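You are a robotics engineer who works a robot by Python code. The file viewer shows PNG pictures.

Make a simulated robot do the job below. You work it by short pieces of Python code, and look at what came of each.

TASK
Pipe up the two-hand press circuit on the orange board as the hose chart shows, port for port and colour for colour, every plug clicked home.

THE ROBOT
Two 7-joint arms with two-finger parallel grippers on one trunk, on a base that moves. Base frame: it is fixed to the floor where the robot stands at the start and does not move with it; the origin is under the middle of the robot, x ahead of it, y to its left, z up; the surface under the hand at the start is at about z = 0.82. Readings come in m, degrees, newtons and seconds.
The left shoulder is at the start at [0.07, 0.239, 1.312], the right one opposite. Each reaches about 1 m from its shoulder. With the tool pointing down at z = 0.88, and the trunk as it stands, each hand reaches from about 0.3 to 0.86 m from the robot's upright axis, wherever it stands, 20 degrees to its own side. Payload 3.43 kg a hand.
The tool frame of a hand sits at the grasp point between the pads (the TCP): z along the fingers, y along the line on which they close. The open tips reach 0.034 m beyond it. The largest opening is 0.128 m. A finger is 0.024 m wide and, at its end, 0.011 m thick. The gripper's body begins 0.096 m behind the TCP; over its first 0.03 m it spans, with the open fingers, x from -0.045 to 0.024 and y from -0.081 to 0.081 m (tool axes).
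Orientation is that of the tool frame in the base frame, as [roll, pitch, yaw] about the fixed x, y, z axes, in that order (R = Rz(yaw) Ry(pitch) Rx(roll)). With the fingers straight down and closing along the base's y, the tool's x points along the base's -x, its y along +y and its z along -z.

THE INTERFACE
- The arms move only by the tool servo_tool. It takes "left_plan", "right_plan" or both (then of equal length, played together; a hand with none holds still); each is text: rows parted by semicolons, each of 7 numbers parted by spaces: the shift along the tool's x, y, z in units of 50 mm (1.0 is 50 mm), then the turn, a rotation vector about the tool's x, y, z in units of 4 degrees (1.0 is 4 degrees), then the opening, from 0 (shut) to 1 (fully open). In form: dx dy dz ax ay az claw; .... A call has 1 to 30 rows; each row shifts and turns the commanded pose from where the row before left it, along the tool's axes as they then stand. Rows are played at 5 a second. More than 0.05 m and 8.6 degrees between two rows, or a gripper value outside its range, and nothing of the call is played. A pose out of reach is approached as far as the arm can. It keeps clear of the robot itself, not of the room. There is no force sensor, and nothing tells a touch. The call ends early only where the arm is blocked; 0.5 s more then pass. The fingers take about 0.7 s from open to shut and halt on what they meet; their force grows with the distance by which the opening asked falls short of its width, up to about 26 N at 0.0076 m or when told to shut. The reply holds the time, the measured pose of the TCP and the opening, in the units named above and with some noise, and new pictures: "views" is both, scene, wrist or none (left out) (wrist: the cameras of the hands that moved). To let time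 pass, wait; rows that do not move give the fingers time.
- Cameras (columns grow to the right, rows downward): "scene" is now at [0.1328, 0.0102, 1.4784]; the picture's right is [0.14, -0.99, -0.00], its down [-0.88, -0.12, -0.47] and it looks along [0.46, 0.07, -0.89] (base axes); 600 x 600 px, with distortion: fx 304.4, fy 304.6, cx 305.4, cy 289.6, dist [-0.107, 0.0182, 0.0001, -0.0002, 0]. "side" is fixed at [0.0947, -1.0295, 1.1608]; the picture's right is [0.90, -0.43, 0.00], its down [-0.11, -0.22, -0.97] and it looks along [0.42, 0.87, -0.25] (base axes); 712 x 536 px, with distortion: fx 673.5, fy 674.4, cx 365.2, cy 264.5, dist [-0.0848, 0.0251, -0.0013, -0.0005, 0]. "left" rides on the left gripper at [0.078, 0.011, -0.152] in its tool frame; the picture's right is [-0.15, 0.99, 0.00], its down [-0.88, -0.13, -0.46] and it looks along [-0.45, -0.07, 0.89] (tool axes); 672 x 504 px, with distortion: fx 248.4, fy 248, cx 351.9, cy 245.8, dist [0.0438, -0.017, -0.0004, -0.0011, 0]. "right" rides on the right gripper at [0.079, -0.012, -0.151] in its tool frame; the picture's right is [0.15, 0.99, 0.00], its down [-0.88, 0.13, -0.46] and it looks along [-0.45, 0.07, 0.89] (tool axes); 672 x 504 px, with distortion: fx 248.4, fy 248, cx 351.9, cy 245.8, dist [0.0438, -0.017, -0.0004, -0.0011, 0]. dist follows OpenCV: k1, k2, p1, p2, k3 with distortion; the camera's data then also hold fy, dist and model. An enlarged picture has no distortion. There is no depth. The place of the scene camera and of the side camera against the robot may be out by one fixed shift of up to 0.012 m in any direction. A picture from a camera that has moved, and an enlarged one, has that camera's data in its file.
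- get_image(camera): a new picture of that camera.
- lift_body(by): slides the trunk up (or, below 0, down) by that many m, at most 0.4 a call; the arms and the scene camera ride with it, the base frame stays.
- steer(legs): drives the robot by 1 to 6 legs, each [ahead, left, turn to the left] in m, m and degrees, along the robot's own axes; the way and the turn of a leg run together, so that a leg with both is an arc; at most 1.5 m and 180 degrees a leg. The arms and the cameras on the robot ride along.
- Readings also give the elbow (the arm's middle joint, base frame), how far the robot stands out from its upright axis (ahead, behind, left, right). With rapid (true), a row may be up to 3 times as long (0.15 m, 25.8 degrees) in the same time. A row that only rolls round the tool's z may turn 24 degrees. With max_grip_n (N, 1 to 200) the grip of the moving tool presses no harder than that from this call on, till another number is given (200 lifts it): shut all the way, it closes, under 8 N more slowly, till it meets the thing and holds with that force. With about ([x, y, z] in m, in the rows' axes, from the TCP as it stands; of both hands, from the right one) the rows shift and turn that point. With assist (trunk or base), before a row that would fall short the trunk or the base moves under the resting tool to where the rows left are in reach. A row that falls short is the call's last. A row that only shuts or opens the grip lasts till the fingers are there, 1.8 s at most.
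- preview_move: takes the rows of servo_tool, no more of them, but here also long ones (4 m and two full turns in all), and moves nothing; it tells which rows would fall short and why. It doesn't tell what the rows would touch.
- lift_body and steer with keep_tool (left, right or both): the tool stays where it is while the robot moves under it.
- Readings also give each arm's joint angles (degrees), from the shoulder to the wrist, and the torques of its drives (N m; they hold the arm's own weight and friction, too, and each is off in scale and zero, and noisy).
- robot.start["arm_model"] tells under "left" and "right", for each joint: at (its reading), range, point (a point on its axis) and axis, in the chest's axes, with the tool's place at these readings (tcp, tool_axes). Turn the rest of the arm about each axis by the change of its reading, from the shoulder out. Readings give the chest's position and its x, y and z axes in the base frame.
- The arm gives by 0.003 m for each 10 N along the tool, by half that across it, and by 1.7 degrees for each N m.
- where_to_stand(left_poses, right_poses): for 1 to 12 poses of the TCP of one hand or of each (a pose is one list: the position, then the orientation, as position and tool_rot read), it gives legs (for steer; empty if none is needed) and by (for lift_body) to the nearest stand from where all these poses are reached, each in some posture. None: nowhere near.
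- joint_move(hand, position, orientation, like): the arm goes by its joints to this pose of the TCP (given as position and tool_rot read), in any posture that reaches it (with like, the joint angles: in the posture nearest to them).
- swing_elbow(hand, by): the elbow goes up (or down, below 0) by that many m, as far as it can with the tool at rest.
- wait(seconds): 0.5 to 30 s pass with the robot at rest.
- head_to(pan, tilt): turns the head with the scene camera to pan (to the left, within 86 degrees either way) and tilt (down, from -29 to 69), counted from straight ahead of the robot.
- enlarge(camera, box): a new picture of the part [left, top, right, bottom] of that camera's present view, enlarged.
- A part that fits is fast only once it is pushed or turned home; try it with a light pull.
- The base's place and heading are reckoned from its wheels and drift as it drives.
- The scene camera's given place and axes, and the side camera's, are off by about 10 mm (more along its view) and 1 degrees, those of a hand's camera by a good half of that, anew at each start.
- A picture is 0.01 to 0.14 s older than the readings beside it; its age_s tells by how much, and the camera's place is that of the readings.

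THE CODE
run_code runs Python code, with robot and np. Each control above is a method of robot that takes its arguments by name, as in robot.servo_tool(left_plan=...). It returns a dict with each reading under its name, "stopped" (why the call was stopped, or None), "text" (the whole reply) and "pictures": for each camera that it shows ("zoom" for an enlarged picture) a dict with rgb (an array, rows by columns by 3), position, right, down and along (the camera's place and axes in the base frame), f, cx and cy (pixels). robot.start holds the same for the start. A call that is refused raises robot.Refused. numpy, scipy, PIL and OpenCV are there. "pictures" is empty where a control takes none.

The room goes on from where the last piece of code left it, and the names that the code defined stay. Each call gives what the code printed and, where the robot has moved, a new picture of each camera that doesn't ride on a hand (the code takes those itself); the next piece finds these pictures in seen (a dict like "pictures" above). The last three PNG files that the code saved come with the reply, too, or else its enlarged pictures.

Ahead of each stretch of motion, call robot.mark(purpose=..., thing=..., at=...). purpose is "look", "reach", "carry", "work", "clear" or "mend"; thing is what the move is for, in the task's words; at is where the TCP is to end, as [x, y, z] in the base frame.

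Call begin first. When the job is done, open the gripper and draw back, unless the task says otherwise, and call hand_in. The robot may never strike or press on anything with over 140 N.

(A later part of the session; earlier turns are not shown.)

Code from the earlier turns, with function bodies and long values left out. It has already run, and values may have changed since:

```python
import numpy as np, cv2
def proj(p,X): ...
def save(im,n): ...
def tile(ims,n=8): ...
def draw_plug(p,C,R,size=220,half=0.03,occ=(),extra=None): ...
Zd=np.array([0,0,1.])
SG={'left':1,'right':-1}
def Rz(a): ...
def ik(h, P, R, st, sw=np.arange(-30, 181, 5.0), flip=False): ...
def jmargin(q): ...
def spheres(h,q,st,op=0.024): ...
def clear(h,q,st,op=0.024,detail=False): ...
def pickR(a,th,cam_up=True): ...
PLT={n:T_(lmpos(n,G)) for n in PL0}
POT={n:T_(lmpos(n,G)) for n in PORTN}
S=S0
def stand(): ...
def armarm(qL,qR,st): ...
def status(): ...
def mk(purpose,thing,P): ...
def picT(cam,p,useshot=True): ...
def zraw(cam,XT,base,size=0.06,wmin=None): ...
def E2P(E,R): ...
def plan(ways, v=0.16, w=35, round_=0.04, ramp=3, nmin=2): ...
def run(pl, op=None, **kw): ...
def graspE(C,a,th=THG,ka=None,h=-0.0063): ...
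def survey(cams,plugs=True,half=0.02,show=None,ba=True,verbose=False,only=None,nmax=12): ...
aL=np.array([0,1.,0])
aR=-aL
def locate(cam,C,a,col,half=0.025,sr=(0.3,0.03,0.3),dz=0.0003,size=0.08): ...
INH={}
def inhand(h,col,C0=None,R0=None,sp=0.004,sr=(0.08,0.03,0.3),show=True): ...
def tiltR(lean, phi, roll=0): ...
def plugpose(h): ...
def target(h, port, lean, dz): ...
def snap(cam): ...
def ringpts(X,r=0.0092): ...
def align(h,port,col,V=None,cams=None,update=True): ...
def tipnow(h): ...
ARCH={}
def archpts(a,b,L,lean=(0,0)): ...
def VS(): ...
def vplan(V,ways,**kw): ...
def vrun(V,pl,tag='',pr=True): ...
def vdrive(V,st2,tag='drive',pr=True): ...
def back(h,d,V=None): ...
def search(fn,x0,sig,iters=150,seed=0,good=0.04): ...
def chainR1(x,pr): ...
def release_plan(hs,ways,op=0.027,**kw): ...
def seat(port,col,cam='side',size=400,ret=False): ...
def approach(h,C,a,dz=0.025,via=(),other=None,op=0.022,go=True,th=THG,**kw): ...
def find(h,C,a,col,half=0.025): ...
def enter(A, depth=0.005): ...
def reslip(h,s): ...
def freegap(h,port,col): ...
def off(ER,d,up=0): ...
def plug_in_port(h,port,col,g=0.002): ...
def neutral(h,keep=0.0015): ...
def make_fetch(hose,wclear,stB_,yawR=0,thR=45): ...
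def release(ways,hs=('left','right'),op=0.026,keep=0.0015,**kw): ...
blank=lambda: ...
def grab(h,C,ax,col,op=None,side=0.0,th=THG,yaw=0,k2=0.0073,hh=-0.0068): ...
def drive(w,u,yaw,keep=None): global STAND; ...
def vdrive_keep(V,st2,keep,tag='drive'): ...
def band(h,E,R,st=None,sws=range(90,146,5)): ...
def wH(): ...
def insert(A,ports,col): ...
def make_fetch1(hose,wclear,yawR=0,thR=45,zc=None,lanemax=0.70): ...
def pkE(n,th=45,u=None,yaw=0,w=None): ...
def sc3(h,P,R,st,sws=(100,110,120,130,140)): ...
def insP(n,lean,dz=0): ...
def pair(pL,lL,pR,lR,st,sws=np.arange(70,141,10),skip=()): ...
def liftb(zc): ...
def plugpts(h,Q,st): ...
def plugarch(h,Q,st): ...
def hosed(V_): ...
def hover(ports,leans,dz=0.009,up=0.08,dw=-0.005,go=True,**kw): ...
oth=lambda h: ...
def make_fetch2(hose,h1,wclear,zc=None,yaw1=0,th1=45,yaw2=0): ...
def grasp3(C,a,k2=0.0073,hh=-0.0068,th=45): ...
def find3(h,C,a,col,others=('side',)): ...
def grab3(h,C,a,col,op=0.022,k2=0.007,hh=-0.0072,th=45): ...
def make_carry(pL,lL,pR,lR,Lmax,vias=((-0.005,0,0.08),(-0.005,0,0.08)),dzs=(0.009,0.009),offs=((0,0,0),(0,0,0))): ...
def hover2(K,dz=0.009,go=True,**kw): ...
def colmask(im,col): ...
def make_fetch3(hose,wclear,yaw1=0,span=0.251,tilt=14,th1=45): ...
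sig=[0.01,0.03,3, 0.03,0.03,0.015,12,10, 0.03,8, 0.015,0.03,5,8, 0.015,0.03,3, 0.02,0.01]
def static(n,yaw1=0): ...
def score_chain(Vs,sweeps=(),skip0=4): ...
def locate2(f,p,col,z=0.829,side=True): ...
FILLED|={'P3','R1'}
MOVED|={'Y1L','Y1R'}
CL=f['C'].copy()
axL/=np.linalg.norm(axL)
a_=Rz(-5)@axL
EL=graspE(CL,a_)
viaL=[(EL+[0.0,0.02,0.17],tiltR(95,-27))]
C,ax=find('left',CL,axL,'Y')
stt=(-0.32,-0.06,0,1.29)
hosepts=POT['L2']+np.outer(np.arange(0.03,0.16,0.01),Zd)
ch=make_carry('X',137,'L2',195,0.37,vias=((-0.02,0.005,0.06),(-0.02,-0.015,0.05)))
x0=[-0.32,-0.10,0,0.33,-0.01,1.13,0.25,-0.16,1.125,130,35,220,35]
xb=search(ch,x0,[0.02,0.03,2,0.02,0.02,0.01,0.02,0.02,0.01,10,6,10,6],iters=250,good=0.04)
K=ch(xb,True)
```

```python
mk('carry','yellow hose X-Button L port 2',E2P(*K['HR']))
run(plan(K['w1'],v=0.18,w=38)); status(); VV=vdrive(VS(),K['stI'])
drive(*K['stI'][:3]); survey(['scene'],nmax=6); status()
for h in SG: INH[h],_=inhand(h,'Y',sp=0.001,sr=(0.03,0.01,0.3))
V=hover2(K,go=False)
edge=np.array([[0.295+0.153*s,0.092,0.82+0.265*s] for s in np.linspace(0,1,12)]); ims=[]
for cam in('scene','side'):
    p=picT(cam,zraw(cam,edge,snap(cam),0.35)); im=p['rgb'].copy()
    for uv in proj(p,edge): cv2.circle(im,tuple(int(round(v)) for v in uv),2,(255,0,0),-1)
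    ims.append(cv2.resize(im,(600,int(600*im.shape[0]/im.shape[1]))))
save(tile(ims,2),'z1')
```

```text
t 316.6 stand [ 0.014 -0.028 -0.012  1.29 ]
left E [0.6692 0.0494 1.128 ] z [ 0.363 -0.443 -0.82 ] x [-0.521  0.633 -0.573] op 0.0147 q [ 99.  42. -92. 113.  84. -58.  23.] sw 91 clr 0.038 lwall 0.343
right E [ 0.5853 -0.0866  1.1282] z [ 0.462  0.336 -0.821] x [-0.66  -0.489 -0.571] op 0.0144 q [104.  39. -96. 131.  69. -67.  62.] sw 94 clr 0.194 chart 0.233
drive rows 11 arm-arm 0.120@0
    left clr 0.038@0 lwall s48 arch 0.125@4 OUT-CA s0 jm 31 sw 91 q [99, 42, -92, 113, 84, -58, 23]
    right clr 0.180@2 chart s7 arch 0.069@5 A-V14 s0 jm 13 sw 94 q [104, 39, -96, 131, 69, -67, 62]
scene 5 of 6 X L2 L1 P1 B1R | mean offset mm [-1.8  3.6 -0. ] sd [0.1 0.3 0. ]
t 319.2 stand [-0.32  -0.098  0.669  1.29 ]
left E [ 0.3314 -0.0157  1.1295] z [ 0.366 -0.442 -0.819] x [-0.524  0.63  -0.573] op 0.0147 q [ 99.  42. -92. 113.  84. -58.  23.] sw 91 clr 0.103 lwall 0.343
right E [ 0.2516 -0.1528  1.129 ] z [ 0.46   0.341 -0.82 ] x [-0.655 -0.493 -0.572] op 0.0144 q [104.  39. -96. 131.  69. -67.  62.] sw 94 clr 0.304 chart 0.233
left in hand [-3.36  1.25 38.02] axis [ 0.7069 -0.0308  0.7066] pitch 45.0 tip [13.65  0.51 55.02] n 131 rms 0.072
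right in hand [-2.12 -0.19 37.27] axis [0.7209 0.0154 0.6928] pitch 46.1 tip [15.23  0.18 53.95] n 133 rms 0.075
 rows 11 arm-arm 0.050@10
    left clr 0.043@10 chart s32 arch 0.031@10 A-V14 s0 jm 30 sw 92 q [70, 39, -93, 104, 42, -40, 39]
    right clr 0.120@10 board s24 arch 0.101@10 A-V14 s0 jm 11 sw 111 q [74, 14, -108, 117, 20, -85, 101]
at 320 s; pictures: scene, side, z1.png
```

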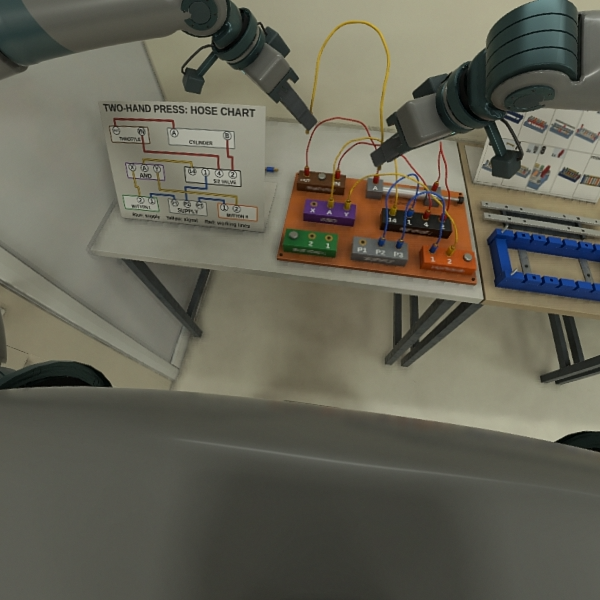

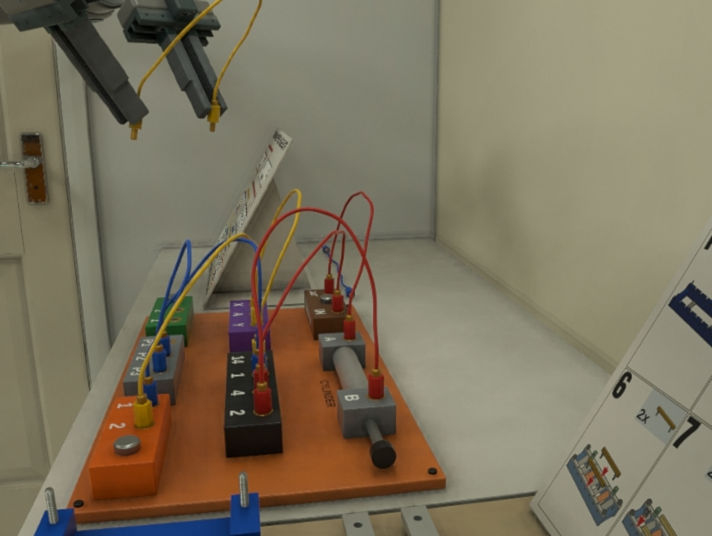

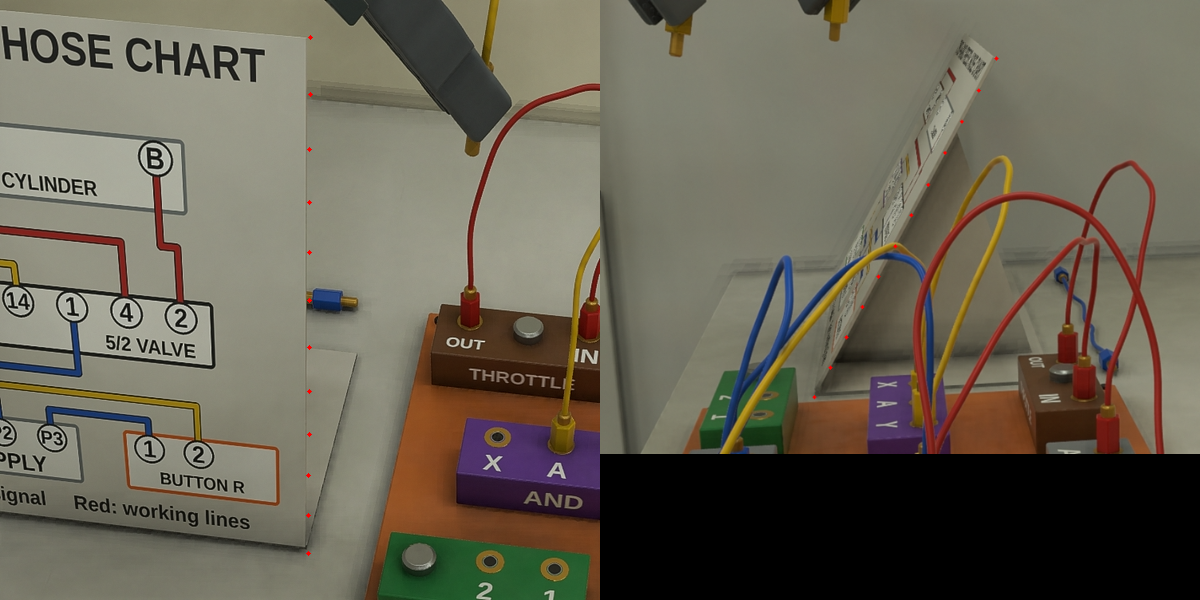

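```python
ims=[]
for h in SG:
    r_,im=inhand(h,'Y',sp=0.001,sr=(0.03,0.01,0.3)); ims.append(im); print(r_[1].round(2))
Cp,Rp=plugpose('left')
for cam in('side','scene'):
    p=picT(cam,zraw(cam,[Cp],snap(cam),0.07)); ims.append(draw_plug(p,Cp,Rp,450,0.03))
save(tile(ims,4),'z1'); print(S['left_opening'])
```

```text
left in hand [-3.63  1.18 38.59] axis [ 0.7118 -0.0298  0.7018] pitch 45.4 tip [13.5   0.46 55.48] n 133 rms 0.074
[[ 0.7   0.02  0.71]
 [ 0.    1.   -0.03]
 [-0.71  0.02  0.7 ]]
right in hand [-2.26 -0.15 37.61] axis [0.7258 0.0147 0.6878] pitch 46.5 tip [15.21  0.2  54.16] n 134 rms 0.072
[[ 0.69 -0.    0.73]
 [-0.01  1.    0.01]
 [-0.73 -0.02  0.69]]
0.0147
at 320 s; pictures: z1.png
```

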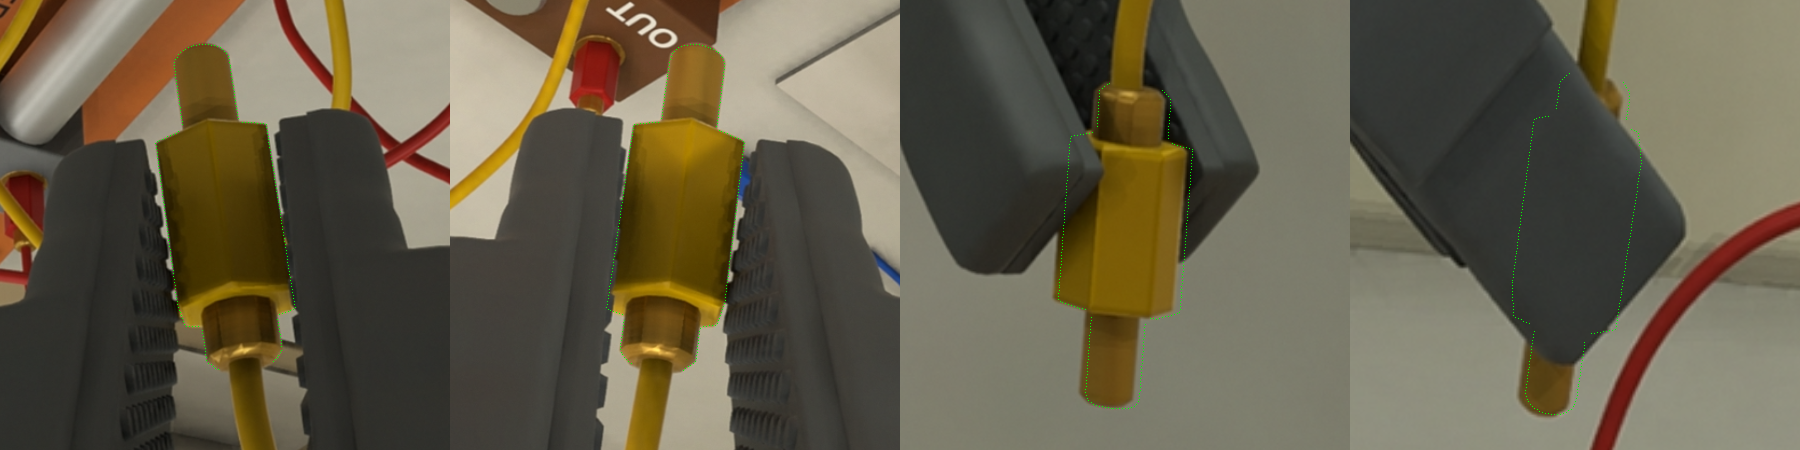

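```python
c,r=INH['left']; INH['left']=(c-0.0012*np.array([-0.393,-0.047,0.918]),r)
hover2(K); status(); PT=K['PT']
AL={h:align(h,PT[h],'Y') for h in SG}
save(tile(AL['left']['ims']+AL['right']['ims'],3),'z1')
```

```text
rows 11 arm-arm 0.050@10
    left clr 0.042@10 chart s32 arch 0.030@10 A-V14 s0 jm 30 sw 92 q [69, 39, -93, 104, 42, -40, 39]
    right clr 0.120@10 board s24 arch 0.101@10 A-V14 s0 jm 11 sw 111 q [74, 14, -108, 117, 20, -85, 101]
t 323.3 stand [-0.32  -0.099  0.669  1.289]
left E [ 0.3768 -0.0289  0.8955] z [ 0.532 -0.468 -0.706] x [-0.503  0.496 -0.708] op 0.0147 q [ 71.  39. -96. 106.  40. -40.  42.] sw 94 clr 0.049 chart 0.34
right E [ 0.2686 -0.038   0.8976] z [ 0.7    0.176 -0.692] x [-0.665 -0.192 -0.721] op 0.0144 q [  75.   13. -109.  118.   20.  -86.  102.] sw 113 clr 0.124 board 0.197
left X tip-port mm [ 0.07 -2.17  6.53] axis [ 0.002  0.007 -1.   ] shift [-1.4 -0.4 -0.7] {'left': 105} left(-0.8,0.2) side no ring
right L2 tip-port mm [-2.42  0.58  8.57] axis [ 0.003 -0.003 -1.   ] shift [-2.8  0.1 -0.1] {'right': 112, 'left': 53, 'side': 20} right(2.2,-0.1) left(-0.4,0.4) side(-0.3,0.2)
at 323 s; pictures: scene, side, z1.png
```

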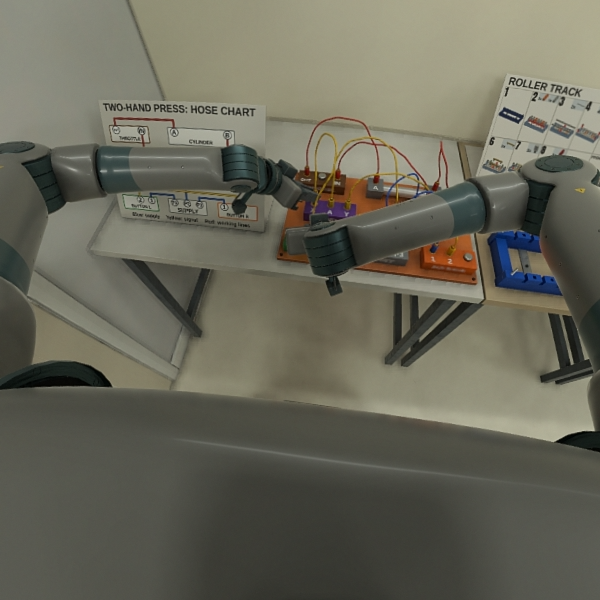

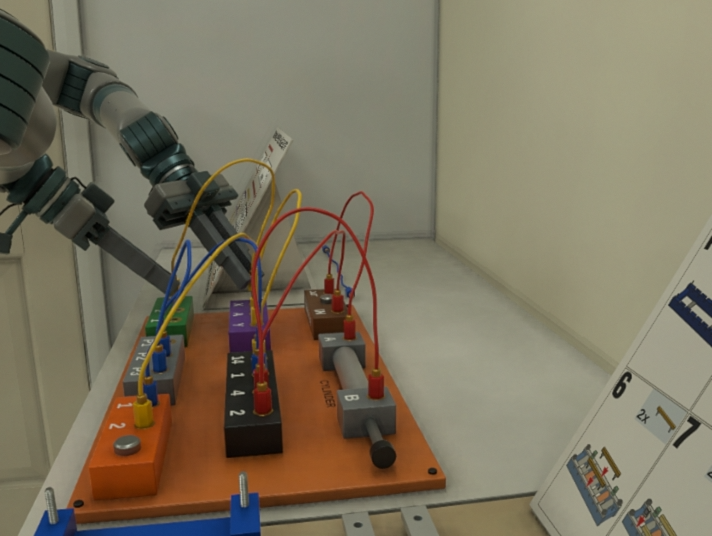

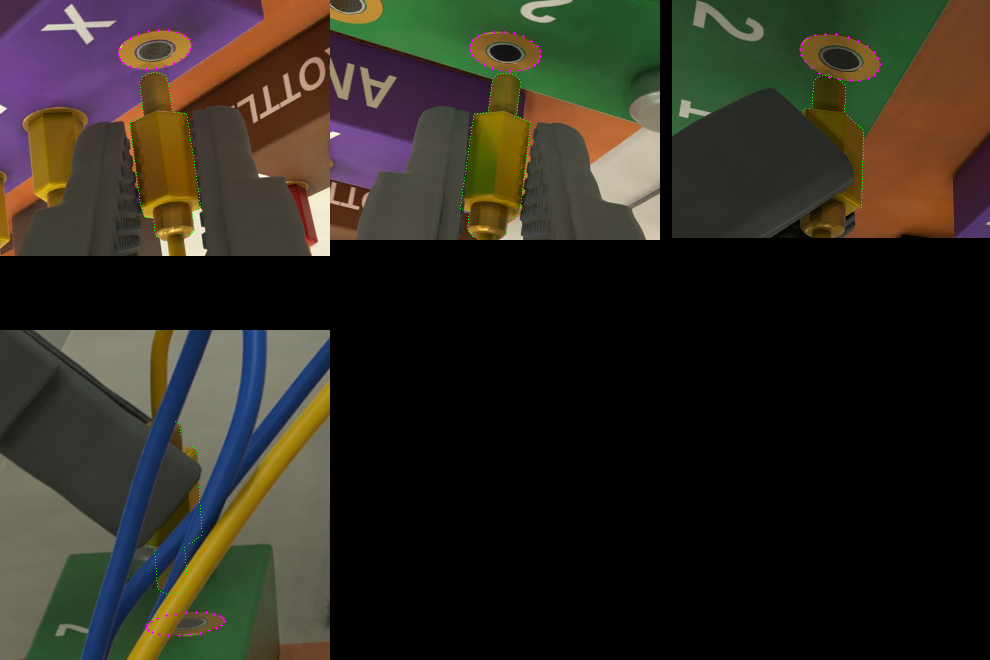

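```python
A_=AL['left']; X=POT['X']; ims=[]
for cam in('scene','right','side'):
    p=picT(cam,zraw(cam,[X+[0,0,0.012]],snap(cam),0.06),cam=='scene')
    ims.append(draw_plug(p,A_['C'],A_['R'],560,0.035,extra=ringpts(X)))
save(tile(ims,3),'z1')
```

```text
at 323 s; pictures: z1.png
```

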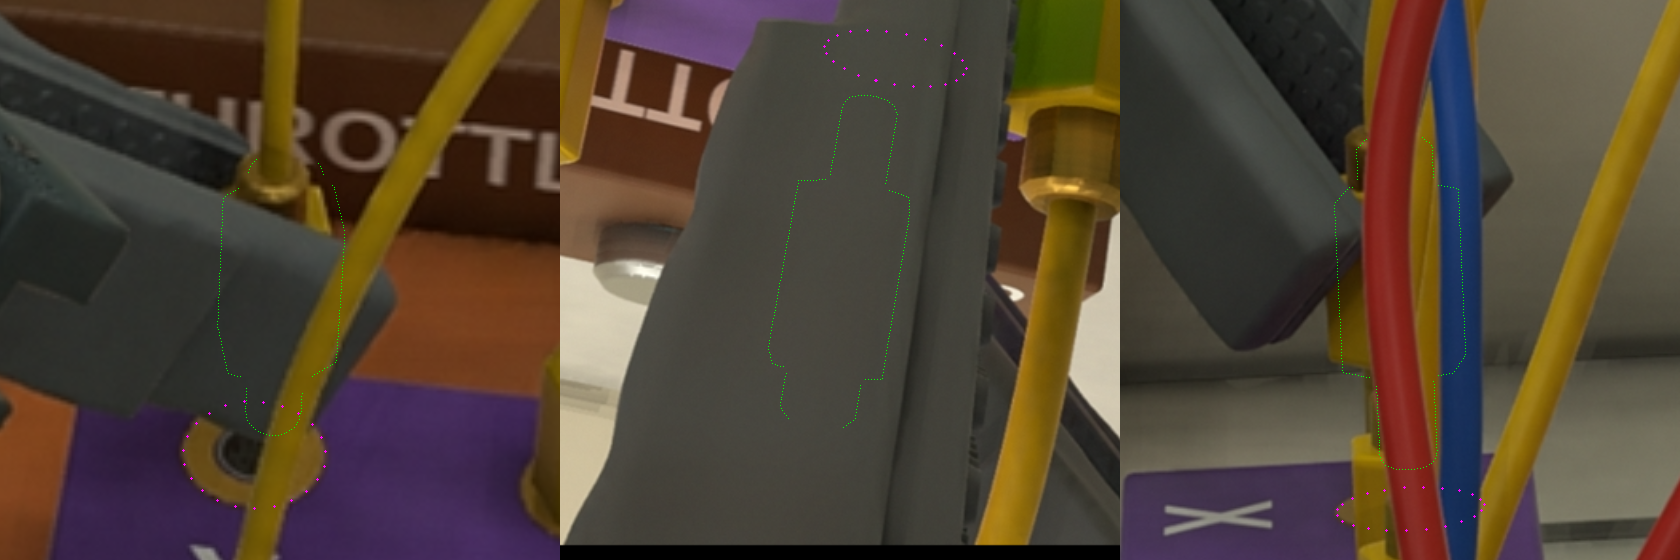

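```python
v=A_['C']-A_['ps']['left']['position']; v/=np.linalg.norm(v); AL['left']['d']=A_['d']-0.0024*v; print(v,AL['left']['d']*1000)
mk('work','yellow hose X-Button L port 2',E2P(*target('right','L2',195,-0.013)))
ok=insert(AL,PT,'Y'); print(ok); status()
```

```text
[ 0.6491 -0.654  -0.3885] [-1.4872 -0.5995  7.4661]
left X gap mm 10.70 (score 0.84) slip 1.09 tilt [0.004 0.004] plug n 73 F [-1.3  0.6  3.8] err z 1.3
right L2 gap mm 9.75 (score 0.85) slip 0.05 tilt [-0.    -0.004] plug n 76 F [-2.1  1.3  4.9] err z 1.68
left X gap mm 0.85 (score 0.76) slip 0.99 tilt [ 0.012 -0.003] plug n 60 F [-2.3  2.2 15.9] err z 7.47
right L2 gap mm 0.65 (score 0.75) slip -0.09 tilt [ 0.018 -0.003] plug n 60 F [-1.9  1.2 18. ] err z 8.6
True
t 326.2 stand [-0.32  -0.099  0.669  1.292]
left E [ 0.3796 -0.0282  0.8747] z [ 0.539 -0.476 -0.695] x [-0.494  0.489 -0.719] op 0.0147 q [ 68.  39. -95. 103.  37. -37.  42.] sw 94 clr 0.034 chart 0.341
right E [ 0.2711 -0.0384  0.876 ] z [ 0.711  0.181 -0.68 ] x [-0.654 -0.186 -0.734] op 0.0144 q [  72.   13. -111.  116.   16.  -84.  102.] sw 114 clr 0.1 board 0.207
at 326 s; pictures: scene, side, z1.png
```

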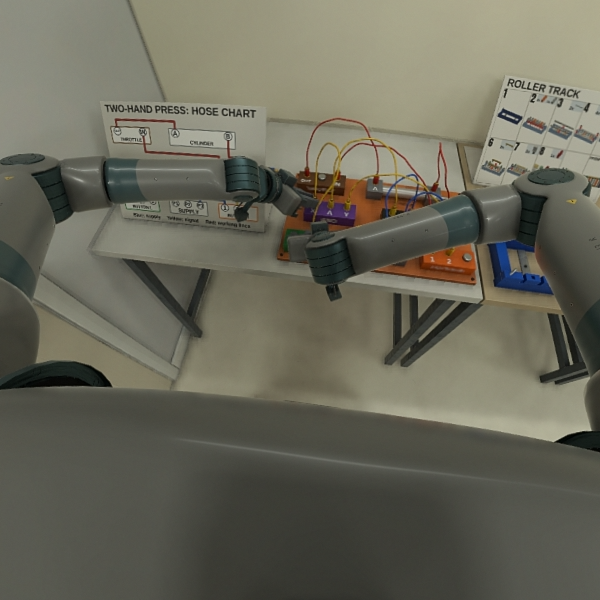

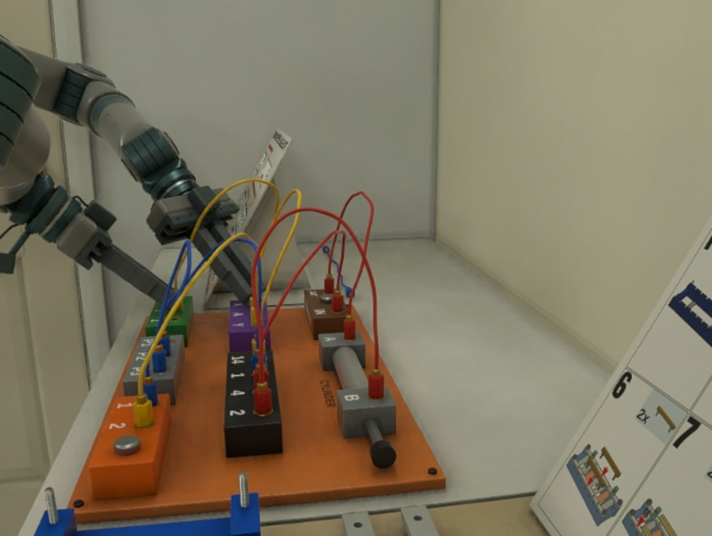

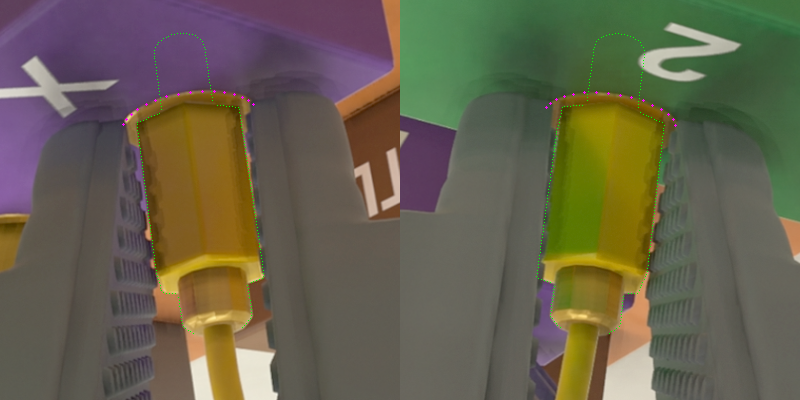

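```python
FILLED|={'X','L2'}; ARCH['X-L2']=archpts('X','L2',0.40,lean=(0.1,0)); print(ARCH['X-L2'].max(0))
VS_=VS(); VS_['cmd']={h:neutral(h) for h in SG}
bl=back('left',0.08,VS_); br=back('right',0.06,VS_)
wc={'left':[bl,(bl[0]+[-0.02,0.03,0.14],tiltR(125,30))],'right':[br,(br[0]+[-0.02,-0.05,0.13],tiltR(215,33))]}
ch=make_fetch3('B1',wc,yaw1=-8)
x0=[0.014,-0.035,27, 0.595,0.47,1.166,87,-33, -0.07,-10, 0.64,-0.21,34,-10, 0.0,-0.069,2, 0.04,0.025]
print(ch(x0,False)); xb=search(ch,x0,np.array(sig)*0.6,iters=300,good=0.038); F=ch(xb,True)
```

```text
[ 0.3822 -0.0288  1.0782]
0.038425926805193134
best 0.038 [0.014, -0.035, 27.0, 0.595, 0.47, 1.166, 87.0, -33.0, -0.07, -10.0, 0.64, -0.21, 34.0, -10.0, 0.0, -0.069, 2.0, 0.04, 0.025]
clear rows 19 arm-arm 0.052@0
    right clr 0.104@0 board s24 arch 0.007@0 X-L2 s7 jm 10 sw 95 q [107, 33, -96, 106, 106, -99, 9]
    left clr 0.036@0 chart s32 arch 0.009@0 X-L2 s7 jm 18 sw 110 q [111, 15, -110, 78, 83, -97, -62]
drive rows 11 arm-arm 0.104@0
    left clr 0.038@10 lwall s48 arch 0.158@0 X-L2 s7 jm 18 sw 110 q [111, 15, -110, 78, 83, -97, -62]
    right clr 0.107@9 chart s7 arch 0.074@4 A-V14 s0 jm 16 sw 95 q [107, 33, -96, 106, 106, -99, 9]
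pick1 rows 13 arm-arm 0.055@3
    right clr 0.041@12 chart s8 arch 0.089@12 OUT-CA s49 jm 9 sw 121 q [77, -4, -118, 55, 99, -105, 6]
lift1 rows 15 arm-arm 0.124@3
    right clr 0.044@0 chart s8 arch 0.092@0 OUT-CA s49 jm 10 sw 90 q [76, 49, -90, 98, 99, -52, -37]
drive rows 11 arm-arm 0.319@0
    left clr 0.038@0 lwall s48 arch 0.288@10 OUT-CA s14 jm 18 sw 110 q [111, 15, -110, 78, 83, -97, -62]
    right clr 0.058@0 wall s39 arch 0.081@5 OUT-CA s32 jm 46 sw 90 q [76, 49, -90, 98, 99, -52, -37]
pick2 rows 15 arm-arm 0.088@13
    left clr 0.053@0 wall s32 arch 0.038@10 OUT-CA s14 jm 18 sw 123 q [83, 0, -119, 69, 83, -89, -19]
second plug [0.628  0.041  0.8294] hold at A [0.6536 0.1077 0.935 ]
at 326 s; pictures: none, as the robot has not moved
```

```python
mk('clear','yellow hose X-Button L port 2',E2P(*F['w1']['right'][-1]))
ok=release(F['w1'],v=0.2,w=40,op=0.024); print(ok); status()
ims=[seat(p,'Y','scene') for p in('X','L2')]+[seat(p,'Y','side') for p in('X','L2')]
save(tile(ims,4),'z1'); VV=vdrive(VS(),F['stA'])
```

```text
True
t 332.1 stand [-0.32  -0.099  0.669  1.289]
left E [0.4271 0.0952 1.1662] z [ 0.266  0.473 -0.84 ] x [0.408 0.735 0.542] op 0.0238 q [ 113.   16. -112.   80.   86.  -95.  -61.] sw 113 clr 0.083 chart 0.303
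right E [ 0.2287 -0.2687  1.1357] z [-0.073 -0.154 -0.985] x [-0.435 -0.884  0.171] op 0.0238 q [ 112.   32. -102.  107.  109.  -95.    9.] sw 100 clr 0.326 model 0.338
X scene face above port mm 0.18 ring gap -0.30 (0.71) xy [ 0.  -0.4] tilt [-0.007  0.008] n 46 rms 0.065
L2 scene face above port mm 0.34 ring gap -0.60 (0.91) xy [-0.4 -0.2] tilt [ 0.002 -0.005] n 49 rms 0.109
X side face above port mm -0.61 ring gap -0.75 (0.16) xy [ 0.  -0.2] tilt [-0.008 -0.006] n 44 rms 0.075
L2 side face above port mm -0.14 ring gap -0.10 (0.65) xy [ 0.1 -0.1] tilt [-0.014 -0.001] n 53 rms 0.095
drive rows 11 arm-arm 0.107@0
    left clr 0.037@10 lwall s48 arch 0.159@0 X-L2 s7 jm 20 sw 113 q [113, 16, -112, 80, 86, -95, -61]
    right clr 0.107@9 chart s7 arch 0.079@4 A-V14 s0 jm 20 sw 100 q [112, 32, -102, 107, 109, -95, 9]
at 332 s; pictures: scene, side, z1.png
```

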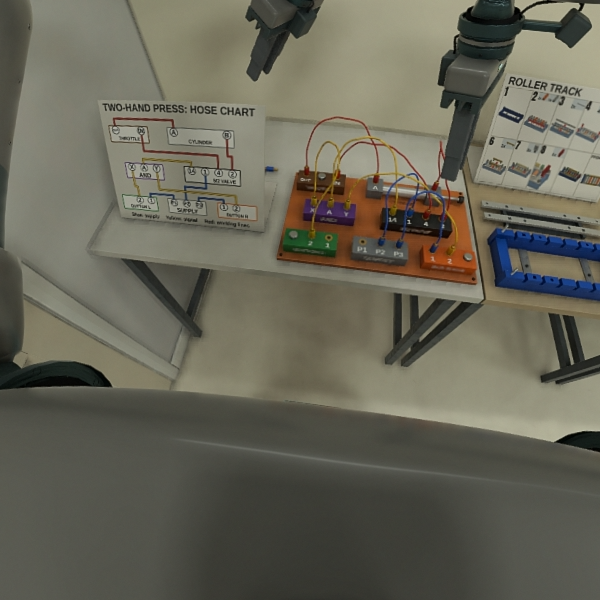

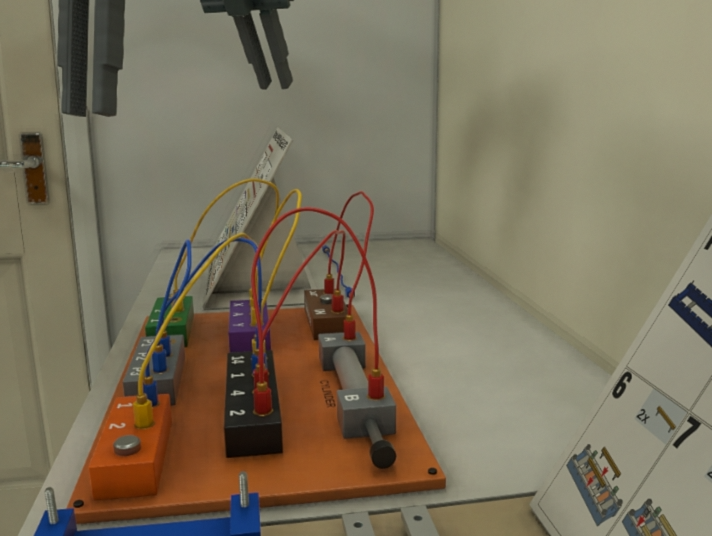

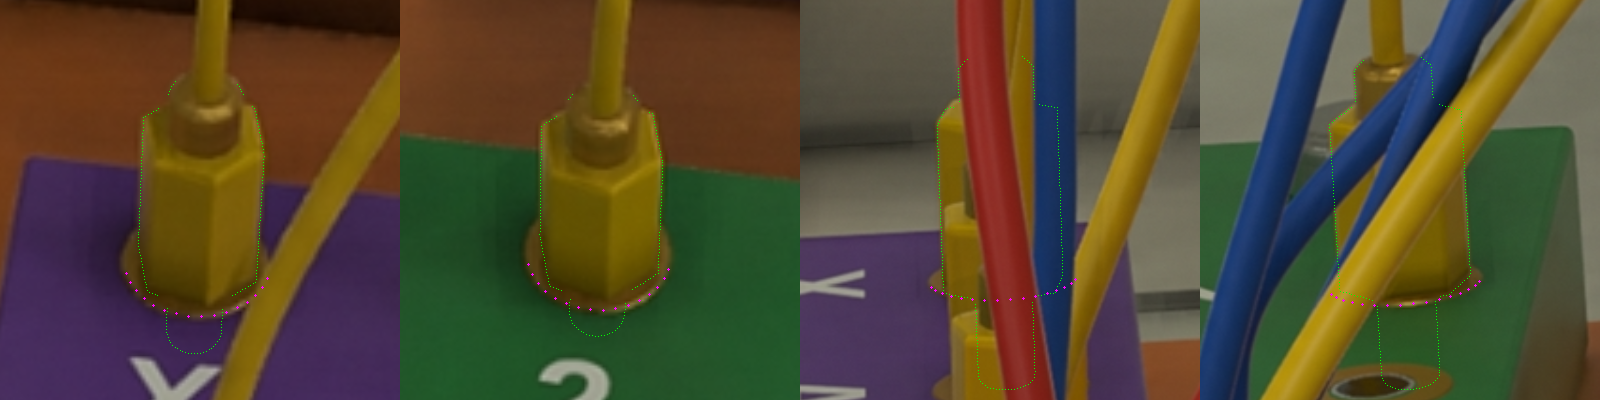

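```python
mk('reach','blue hose plug for P1',E2P(F['Eg'],pickR(F['a1'],45)))
drive(*F['stA'][:3]); survey(['scene'],nmax=6); status()
C=PLT['B1R'].copy(); band('right',graspE(C,F['a1']),pickR(F['a1'],45))
V=approach('right',C,F['a1'],via=F['via1'],go=False)
edge=np.array([[0.295+0.153*s,0.092,0.82+0.265*s] for s in np.linspace(0,1,12)]+[[0.448,u,1.085] for u in np.linspace(0.092,0.3,8)]+[POT[n] for n in('L1','OUT','X','IN')]+[C])
p=picT('scene',zraw('scene',edge,snap('scene'),0.42)); im=p['rgb'].copy()
for uv in proj(p,edge): cv2.circle(im,tuple(int(round(v)) for v in uv),2,(0,255,0),-1)
save(im,'z1')
```

```text
scene 1 of 4 L1 | mean offset mm [ 2.  -2.2  0. ] sd [0. 0. 0.]
t 335.4 stand [ 0.017 -0.041 28.283  1.289]
left E [0.586  0.4773 1.1642] z [ 0.015  0.542 -0.84 ] x [0.022 0.84  0.542] op 0.0238 q [ 113.   16. -112.   80.   86.  -95.  -61.] sw 113 clr 0.038 lwall 0.303
right E [0.58   0.0638 1.1344] z [ 0.005 -0.171 -0.985] x [ 0.026 -0.985  0.171] op 0.0238 q [ 112.   32. -102.  107.  109.  -95.    9.] sw 100 clr 0.111 chart 0.338
right [(90, 40, -6), (95, 40, -3), (100, 40, -1), (105, 40, 1), (110, 40, 4), (115, 40, 6), (120, 40, 9), (125, 40, 11), (130, 40, 14), (135, 40, 16), (140, 40, 12), (145, 40, 8)]
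 rows 12 arm-arm 0.060@3
    right clr 0.047@11 chart s8 arch 0.100@6 OUT-CA s7 jm 10 sw 123 q [81, -2, -120, 60, 104, -105, 8]
at 335 s; pictures: scene, side, z1.png
```

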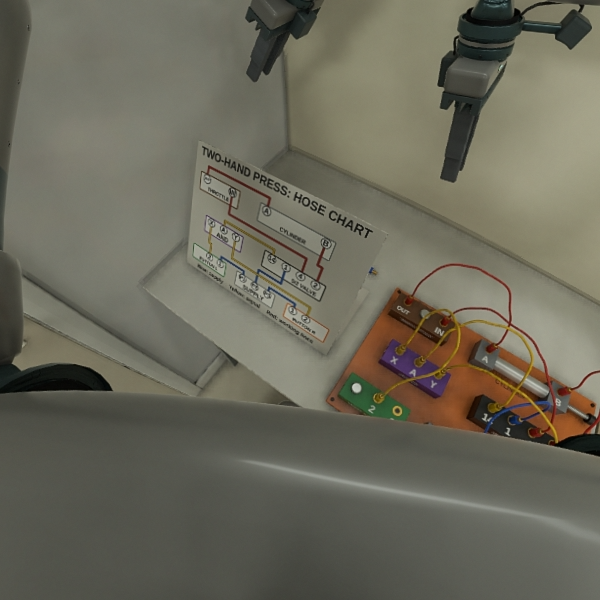

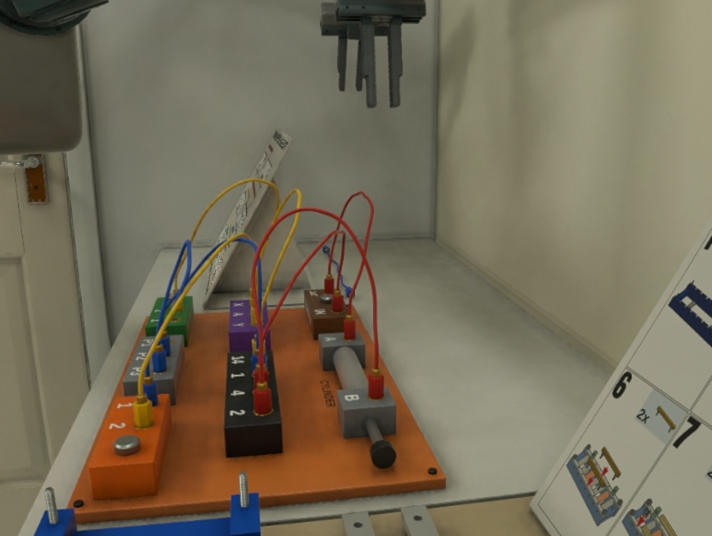

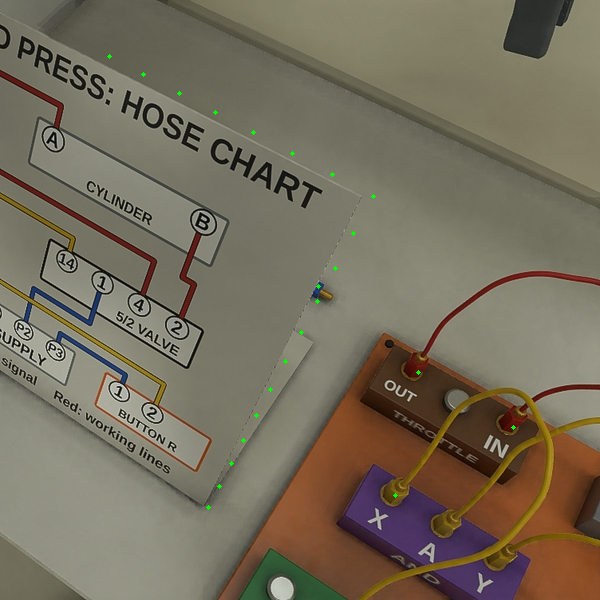

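```python
V=approach('right',C,F['a1'],via=F['via1'],op=0.024); MOVED|={'B1L','B1R'}; status()
C,ax=find('right',C,aR,'B'); print(C-PLT['B1R'])
```

```text
rows 12 arm-arm 0.060@3
    right clr 0.047@11 chart s8 arch 0.100@6 OUT-CA s7 jm 10 sw 123 q [81, -2, -120, 60, 104, -105, 8]
t 339.0 stand [ 0.017 -0.041 28.283  1.288]
left E [0.5848 0.4787 1.1656] z [ 0.016  0.542 -0.84 ] x [0.018 0.84  0.542] op 0.0238 q [ 113.   16. -112.   80.   86.  -96.  -61.] sw 112 clr 0.037 lwall 0.304
right E [0.538  0.1245 0.8544] z [-0.1   -0.699 -0.708] x [-0.101 -0.701  0.706] op 0.0238 q [  82.   -2. -120.   63.  105. -104.   10.] sw 124 clr 0.044 chart 0.291
plug [0.5359 0.1311 0.8266] axis [ 0.0212 -0.9998 -0.0031] roll -1.0 n 129 rms 0.051
[-0.0029  0.0045 -0.0004]
at 339 s; pictures: scene, side, z1.png
```

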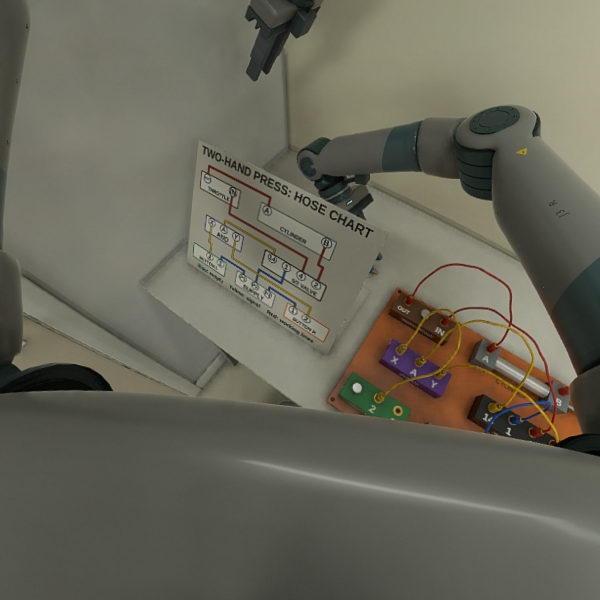

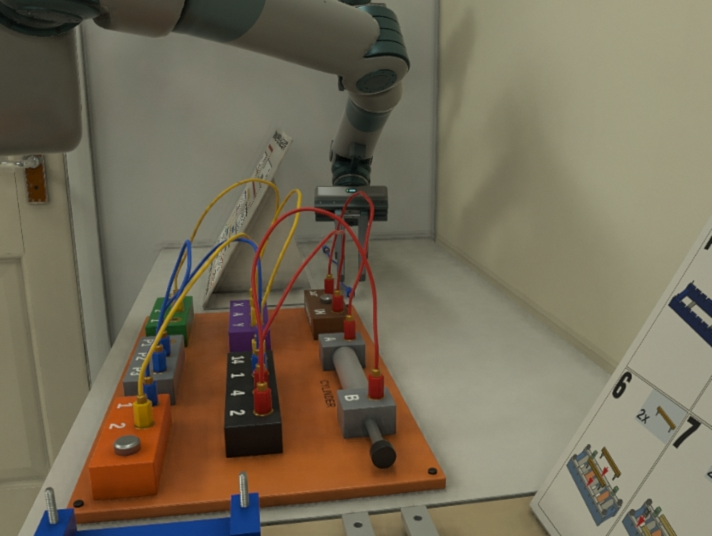

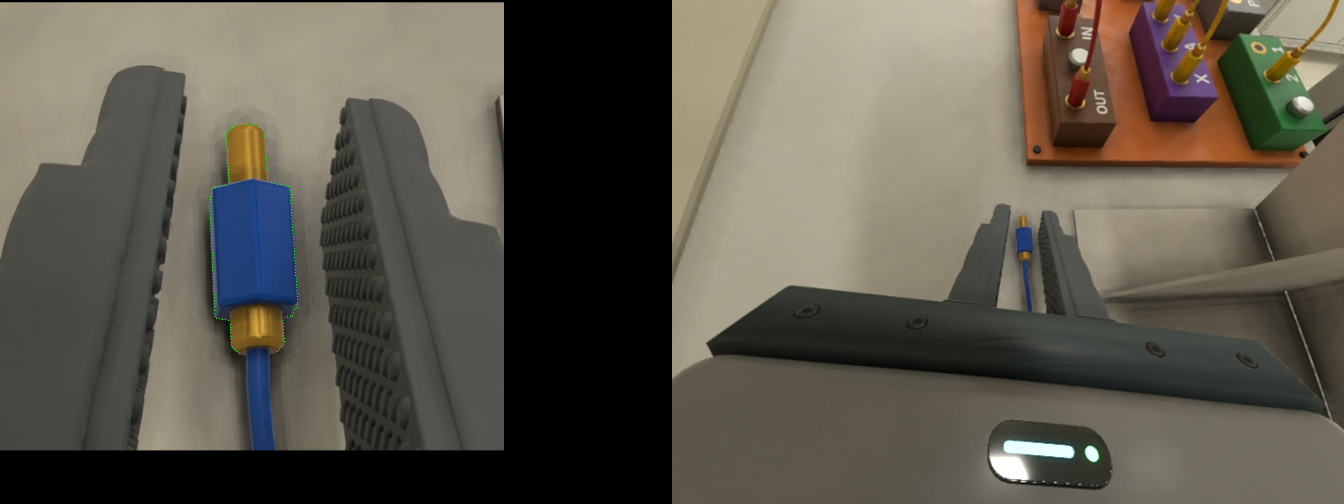

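```python
a_=Rz(-6)@ax; V_=vrun(VS(),plan({'right':[(graspE(C,a_),pickR(a_,45))]}))
if clear('right',V_['Q']['right'],stand(),0.03).min()>0.025:
    grab('right',C,ax,'B',op=0.024,yaw=-6,k2=0.0076); status()
    w4={'right':list(F['w4']['right'])}; w4['right'][0]=(w4['right'][0][0]+[0.012,0,0],w4['right'][0][1])
    pl=plan(w4,v=0.16,w=35); V=vrun(VS(),pl); V5=vdrive(V,F['stB']); print(back('right',0,V5)[0])
```

```text
rows 3 arm-arm 0.142@0
    right clr 0.035@2 chart s8 arch 0.103@2 OUT-CA s49 jm 11 sw 126 q [79, -5, -122, 58, 102, -103, 6]
 rows 5 arm-arm 0.139@0
    right clr 0.035@4 chart s8 arch 0.102@4 OUT-CA s49 jm 10 sw 126 q [79, -5, -122, 57, 102, -103, 5]
opening 0.0145 E-target [ 0.1 -0.6  1.7]
right in hand [-1.35 -0.3  37.41] axis [ 0.7123 -0.0521  0.6999] pitch 45.5 tip [15.8  -1.56 54.25] n 121 rms 0.08
expected [-0.57  0.   35.82] K2 along 7.1 K depth 5.0
t 341.2 stand [ 0.017 -0.041 28.283  1.288]
left E [0.5847 0.4787 1.1656] z [ 0.016  0.542 -0.84 ] x [0.018 0.84  0.542] op 0.0238 q [ 113.   16. -112.   80.   86.  -96.  -61.] sw 112 clr 0.037 lwall 0.304
right E [0.536  0.1314 0.8299] z [-0.058 -0.705 -0.707] x [-0.059 -0.704  0.708] op 0.0145 q [  80.   -4. -121.   60.  102. -103.    7.] sw 125 clr 0.032 chart 0.282
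 rows 15 arm-arm 0.130@3
    right clr 0.040@0 chart s8 arch 0.103@0 OUT-CA s49 jm 12 sw 92 q [78, 51, -93, 100, 100, -50, -35]
drive rows 11 arm-arm 0.330@0
    left clr 0.037@0 lwall s48 arch 0.293@10 OUT-CA s14 jm 20 sw 112 q [113, 16, -112, 80, 86, -96, -61]
    right clr 0.058@0 wall s39 arch 0.082@4 OUT-CA s32 jm 44 sw 92 q [78, 51, -93, 100, 100, -50, -35]
[ 0.637  -0.2173  0.94  ]
at 341 s; pictures: scene, side, z1.png
```

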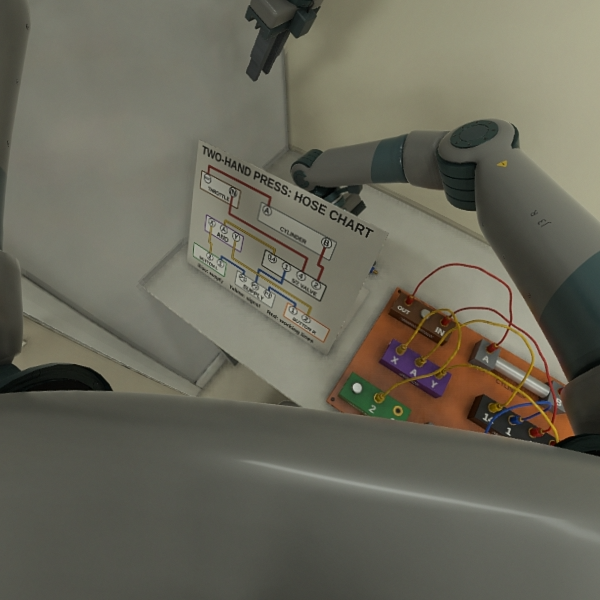

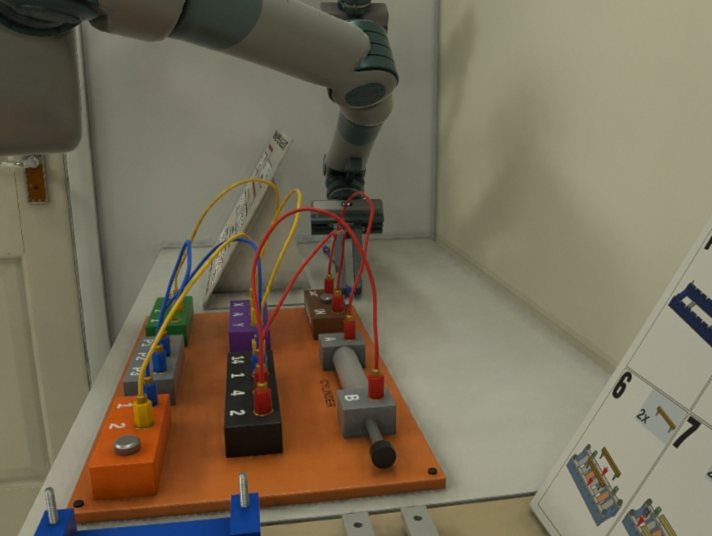

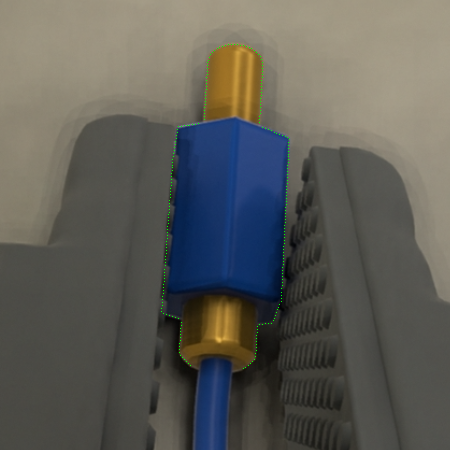

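```python
mk('carry','blue hose for Button L port 1-P1',E2P(*F['hold'])); run(pl); status()
drive(*F['stB'][:3]); survey(['scene'],nmax=6); status()
f,p=locate('scene',F['Cn']+[0.01,0,0],aL,'B',half=0.04,size=0.13,dz=0.001)
C2,a2=locate2(f,p,'B'); E2,R2_=grasp3(C2,a2); band('left',E2,R2_)
pl=plan({'left':[(E2+[0.005,0.02,0.17],tiltR(90,-22)),(E2+[0,0,0.025],R2_)]},v=0.18,w=38,ramp=3.5); V=vrun(VS(),pl)
V_=vrun(V,vplan(V,{'left':[(E2,R2_)]}))
```

```text
t 345.4 stand [ 0.017 -0.041 28.283  1.287]
left E [0.5854 0.4775 1.1651] z [ 0.014  0.543 -0.84 ] x [0.022 0.839 0.543] op 0.0238 q [ 113.   16. -112.   80.   86.  -96.  -61.] sw 112 clr 0.038 lwall 0.303
right E [0.6541 0.1059 0.9348] z [-0.14   0.539 -0.831] x [ 0.213 -0.803 -0.557] op 0.0145 q [ 82.  51. -98. 102. 100. -47. -34.] sw 95 clr 0.066 wall 0.387
scene 2 of 2 L1 P1 | mean offset mm [1.9 2.4 0. ] sd [1.1 0.1 0. ]
t 347.6 stand [ 0.    -0.066  0.669  1.288]
left E [0.743  0.1323 1.1644] z [ 0.266  0.474 -0.84 ] x [0.406 0.735 0.543] op 0.0238 q [ 113.   16. -112.   80.   86.  -96.  -61.] sw 112 clr 0.053 wall 0.303
right E [ 0.6319 -0.2272  0.9342] z [ 0.124  0.542 -0.831] x [-0.185 -0.81  -0.556] op 0.0145 q [ 82.  51. -98. 102. 100. -47. -34.] sw 95 clr 0.116 chart2 0.387
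plug [0.6652 0.0323 0.8257] axis [-0.09    0.9944 -0.0562] roll 5.7 n 105 rms 0.105
[0.6619 0.0316 0.8294] [ 0.0898  0.9597 -0.2661] 157 0.088
left [(90, -33, 10), (95, -18, 12), (100, -2, 15), (105, 12, 17), (110, 27, 20), (115, 42, 23), (120, 57, 23), (125, 71, 22), (130, 85, 21), (135, 95, 16), (140, 95, 12), (145, 95, 8)]
 rows 13 arm-arm 0.107@12
    left clr 0.050@0 wall s7 arch 0.066@10 OUT-CA s15 jm 19 sw 122 q [86, 1, -119, 68, 84, -88, -26]
 rows 3 arm-arm 0.104@2
    left clr 0.064@2 chart s48 arch 0.062@2 OUT-CA s39 jm 23 sw 122 q [84, 0, -119, 65, 82, -87, -27]
at 348 s; pictures: scene, side, z1.png
```

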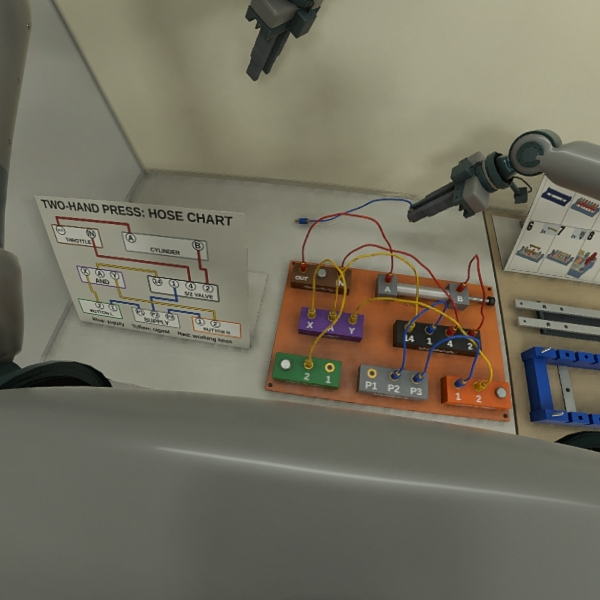

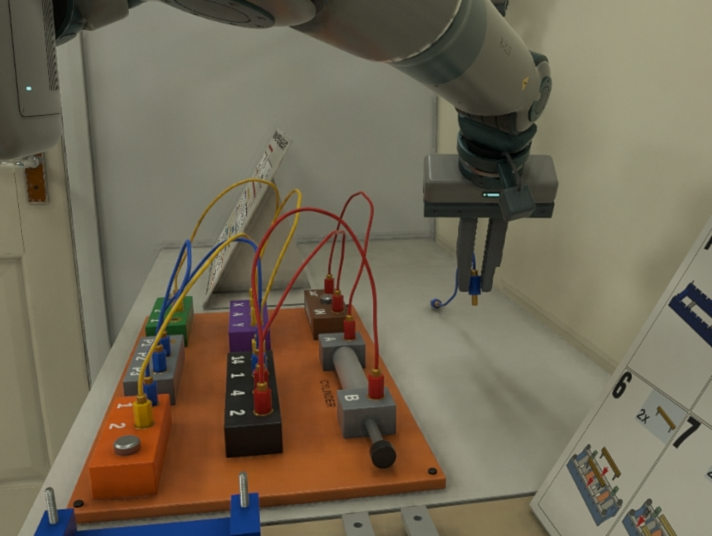

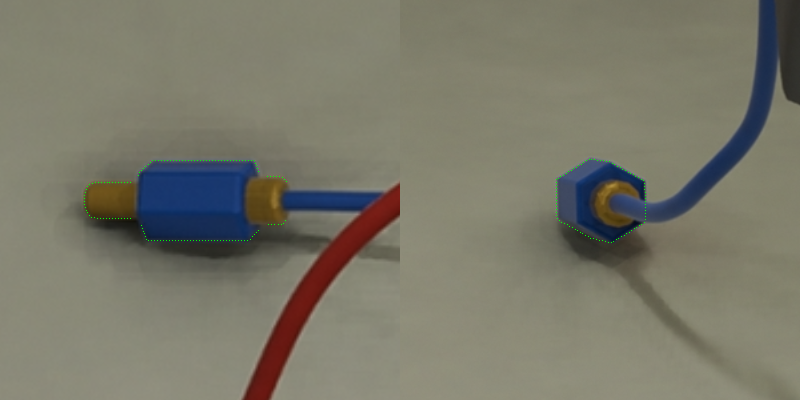

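```python
mk('reach','blue hose plug for Button L port 1',E2P(E2,R2_)); run(pl,{'left':0.022}); status()
C,ax=find3('left',C2,a2,'B'); V_=vrun(VS(),plan({'left':[grasp3(C,ax)]}))
```

```text
t 350.9 stand [ 0.    -0.066  0.769  1.291]
left E [0.6602 0.0328 0.8561] z [ 0.046  0.492 -0.869] x [0.08  0.866 0.494] op 0.0219 q [  87.    1. -119.   70.   84.  -88.  -25.] sw 123 clr 0.089 chart 0.3
right E [ 0.6333 -0.2269  0.9347] z [ 0.124  0.543 -0.831] x [-0.184 -0.81  -0.557] op 0.0145 q [ 81.  51. -98. 101. 100. -47. -34.] sw 95 clr 0.116 chart2 0.387
hand only [0.6617 0.0328 0.8288] [ 0.054   0.961  -0.2712] roll -0.7 132 0.046
 rows 3 arm-arm 0.106@2
    left clr 0.064@2 chart s48 arch 0.066@2 OUT-CA s39 jm 23 sw 123 q [83, 0, -119, 64, 83, -87, -26]
at 351 s; pictures: scene, side, z1.png
```

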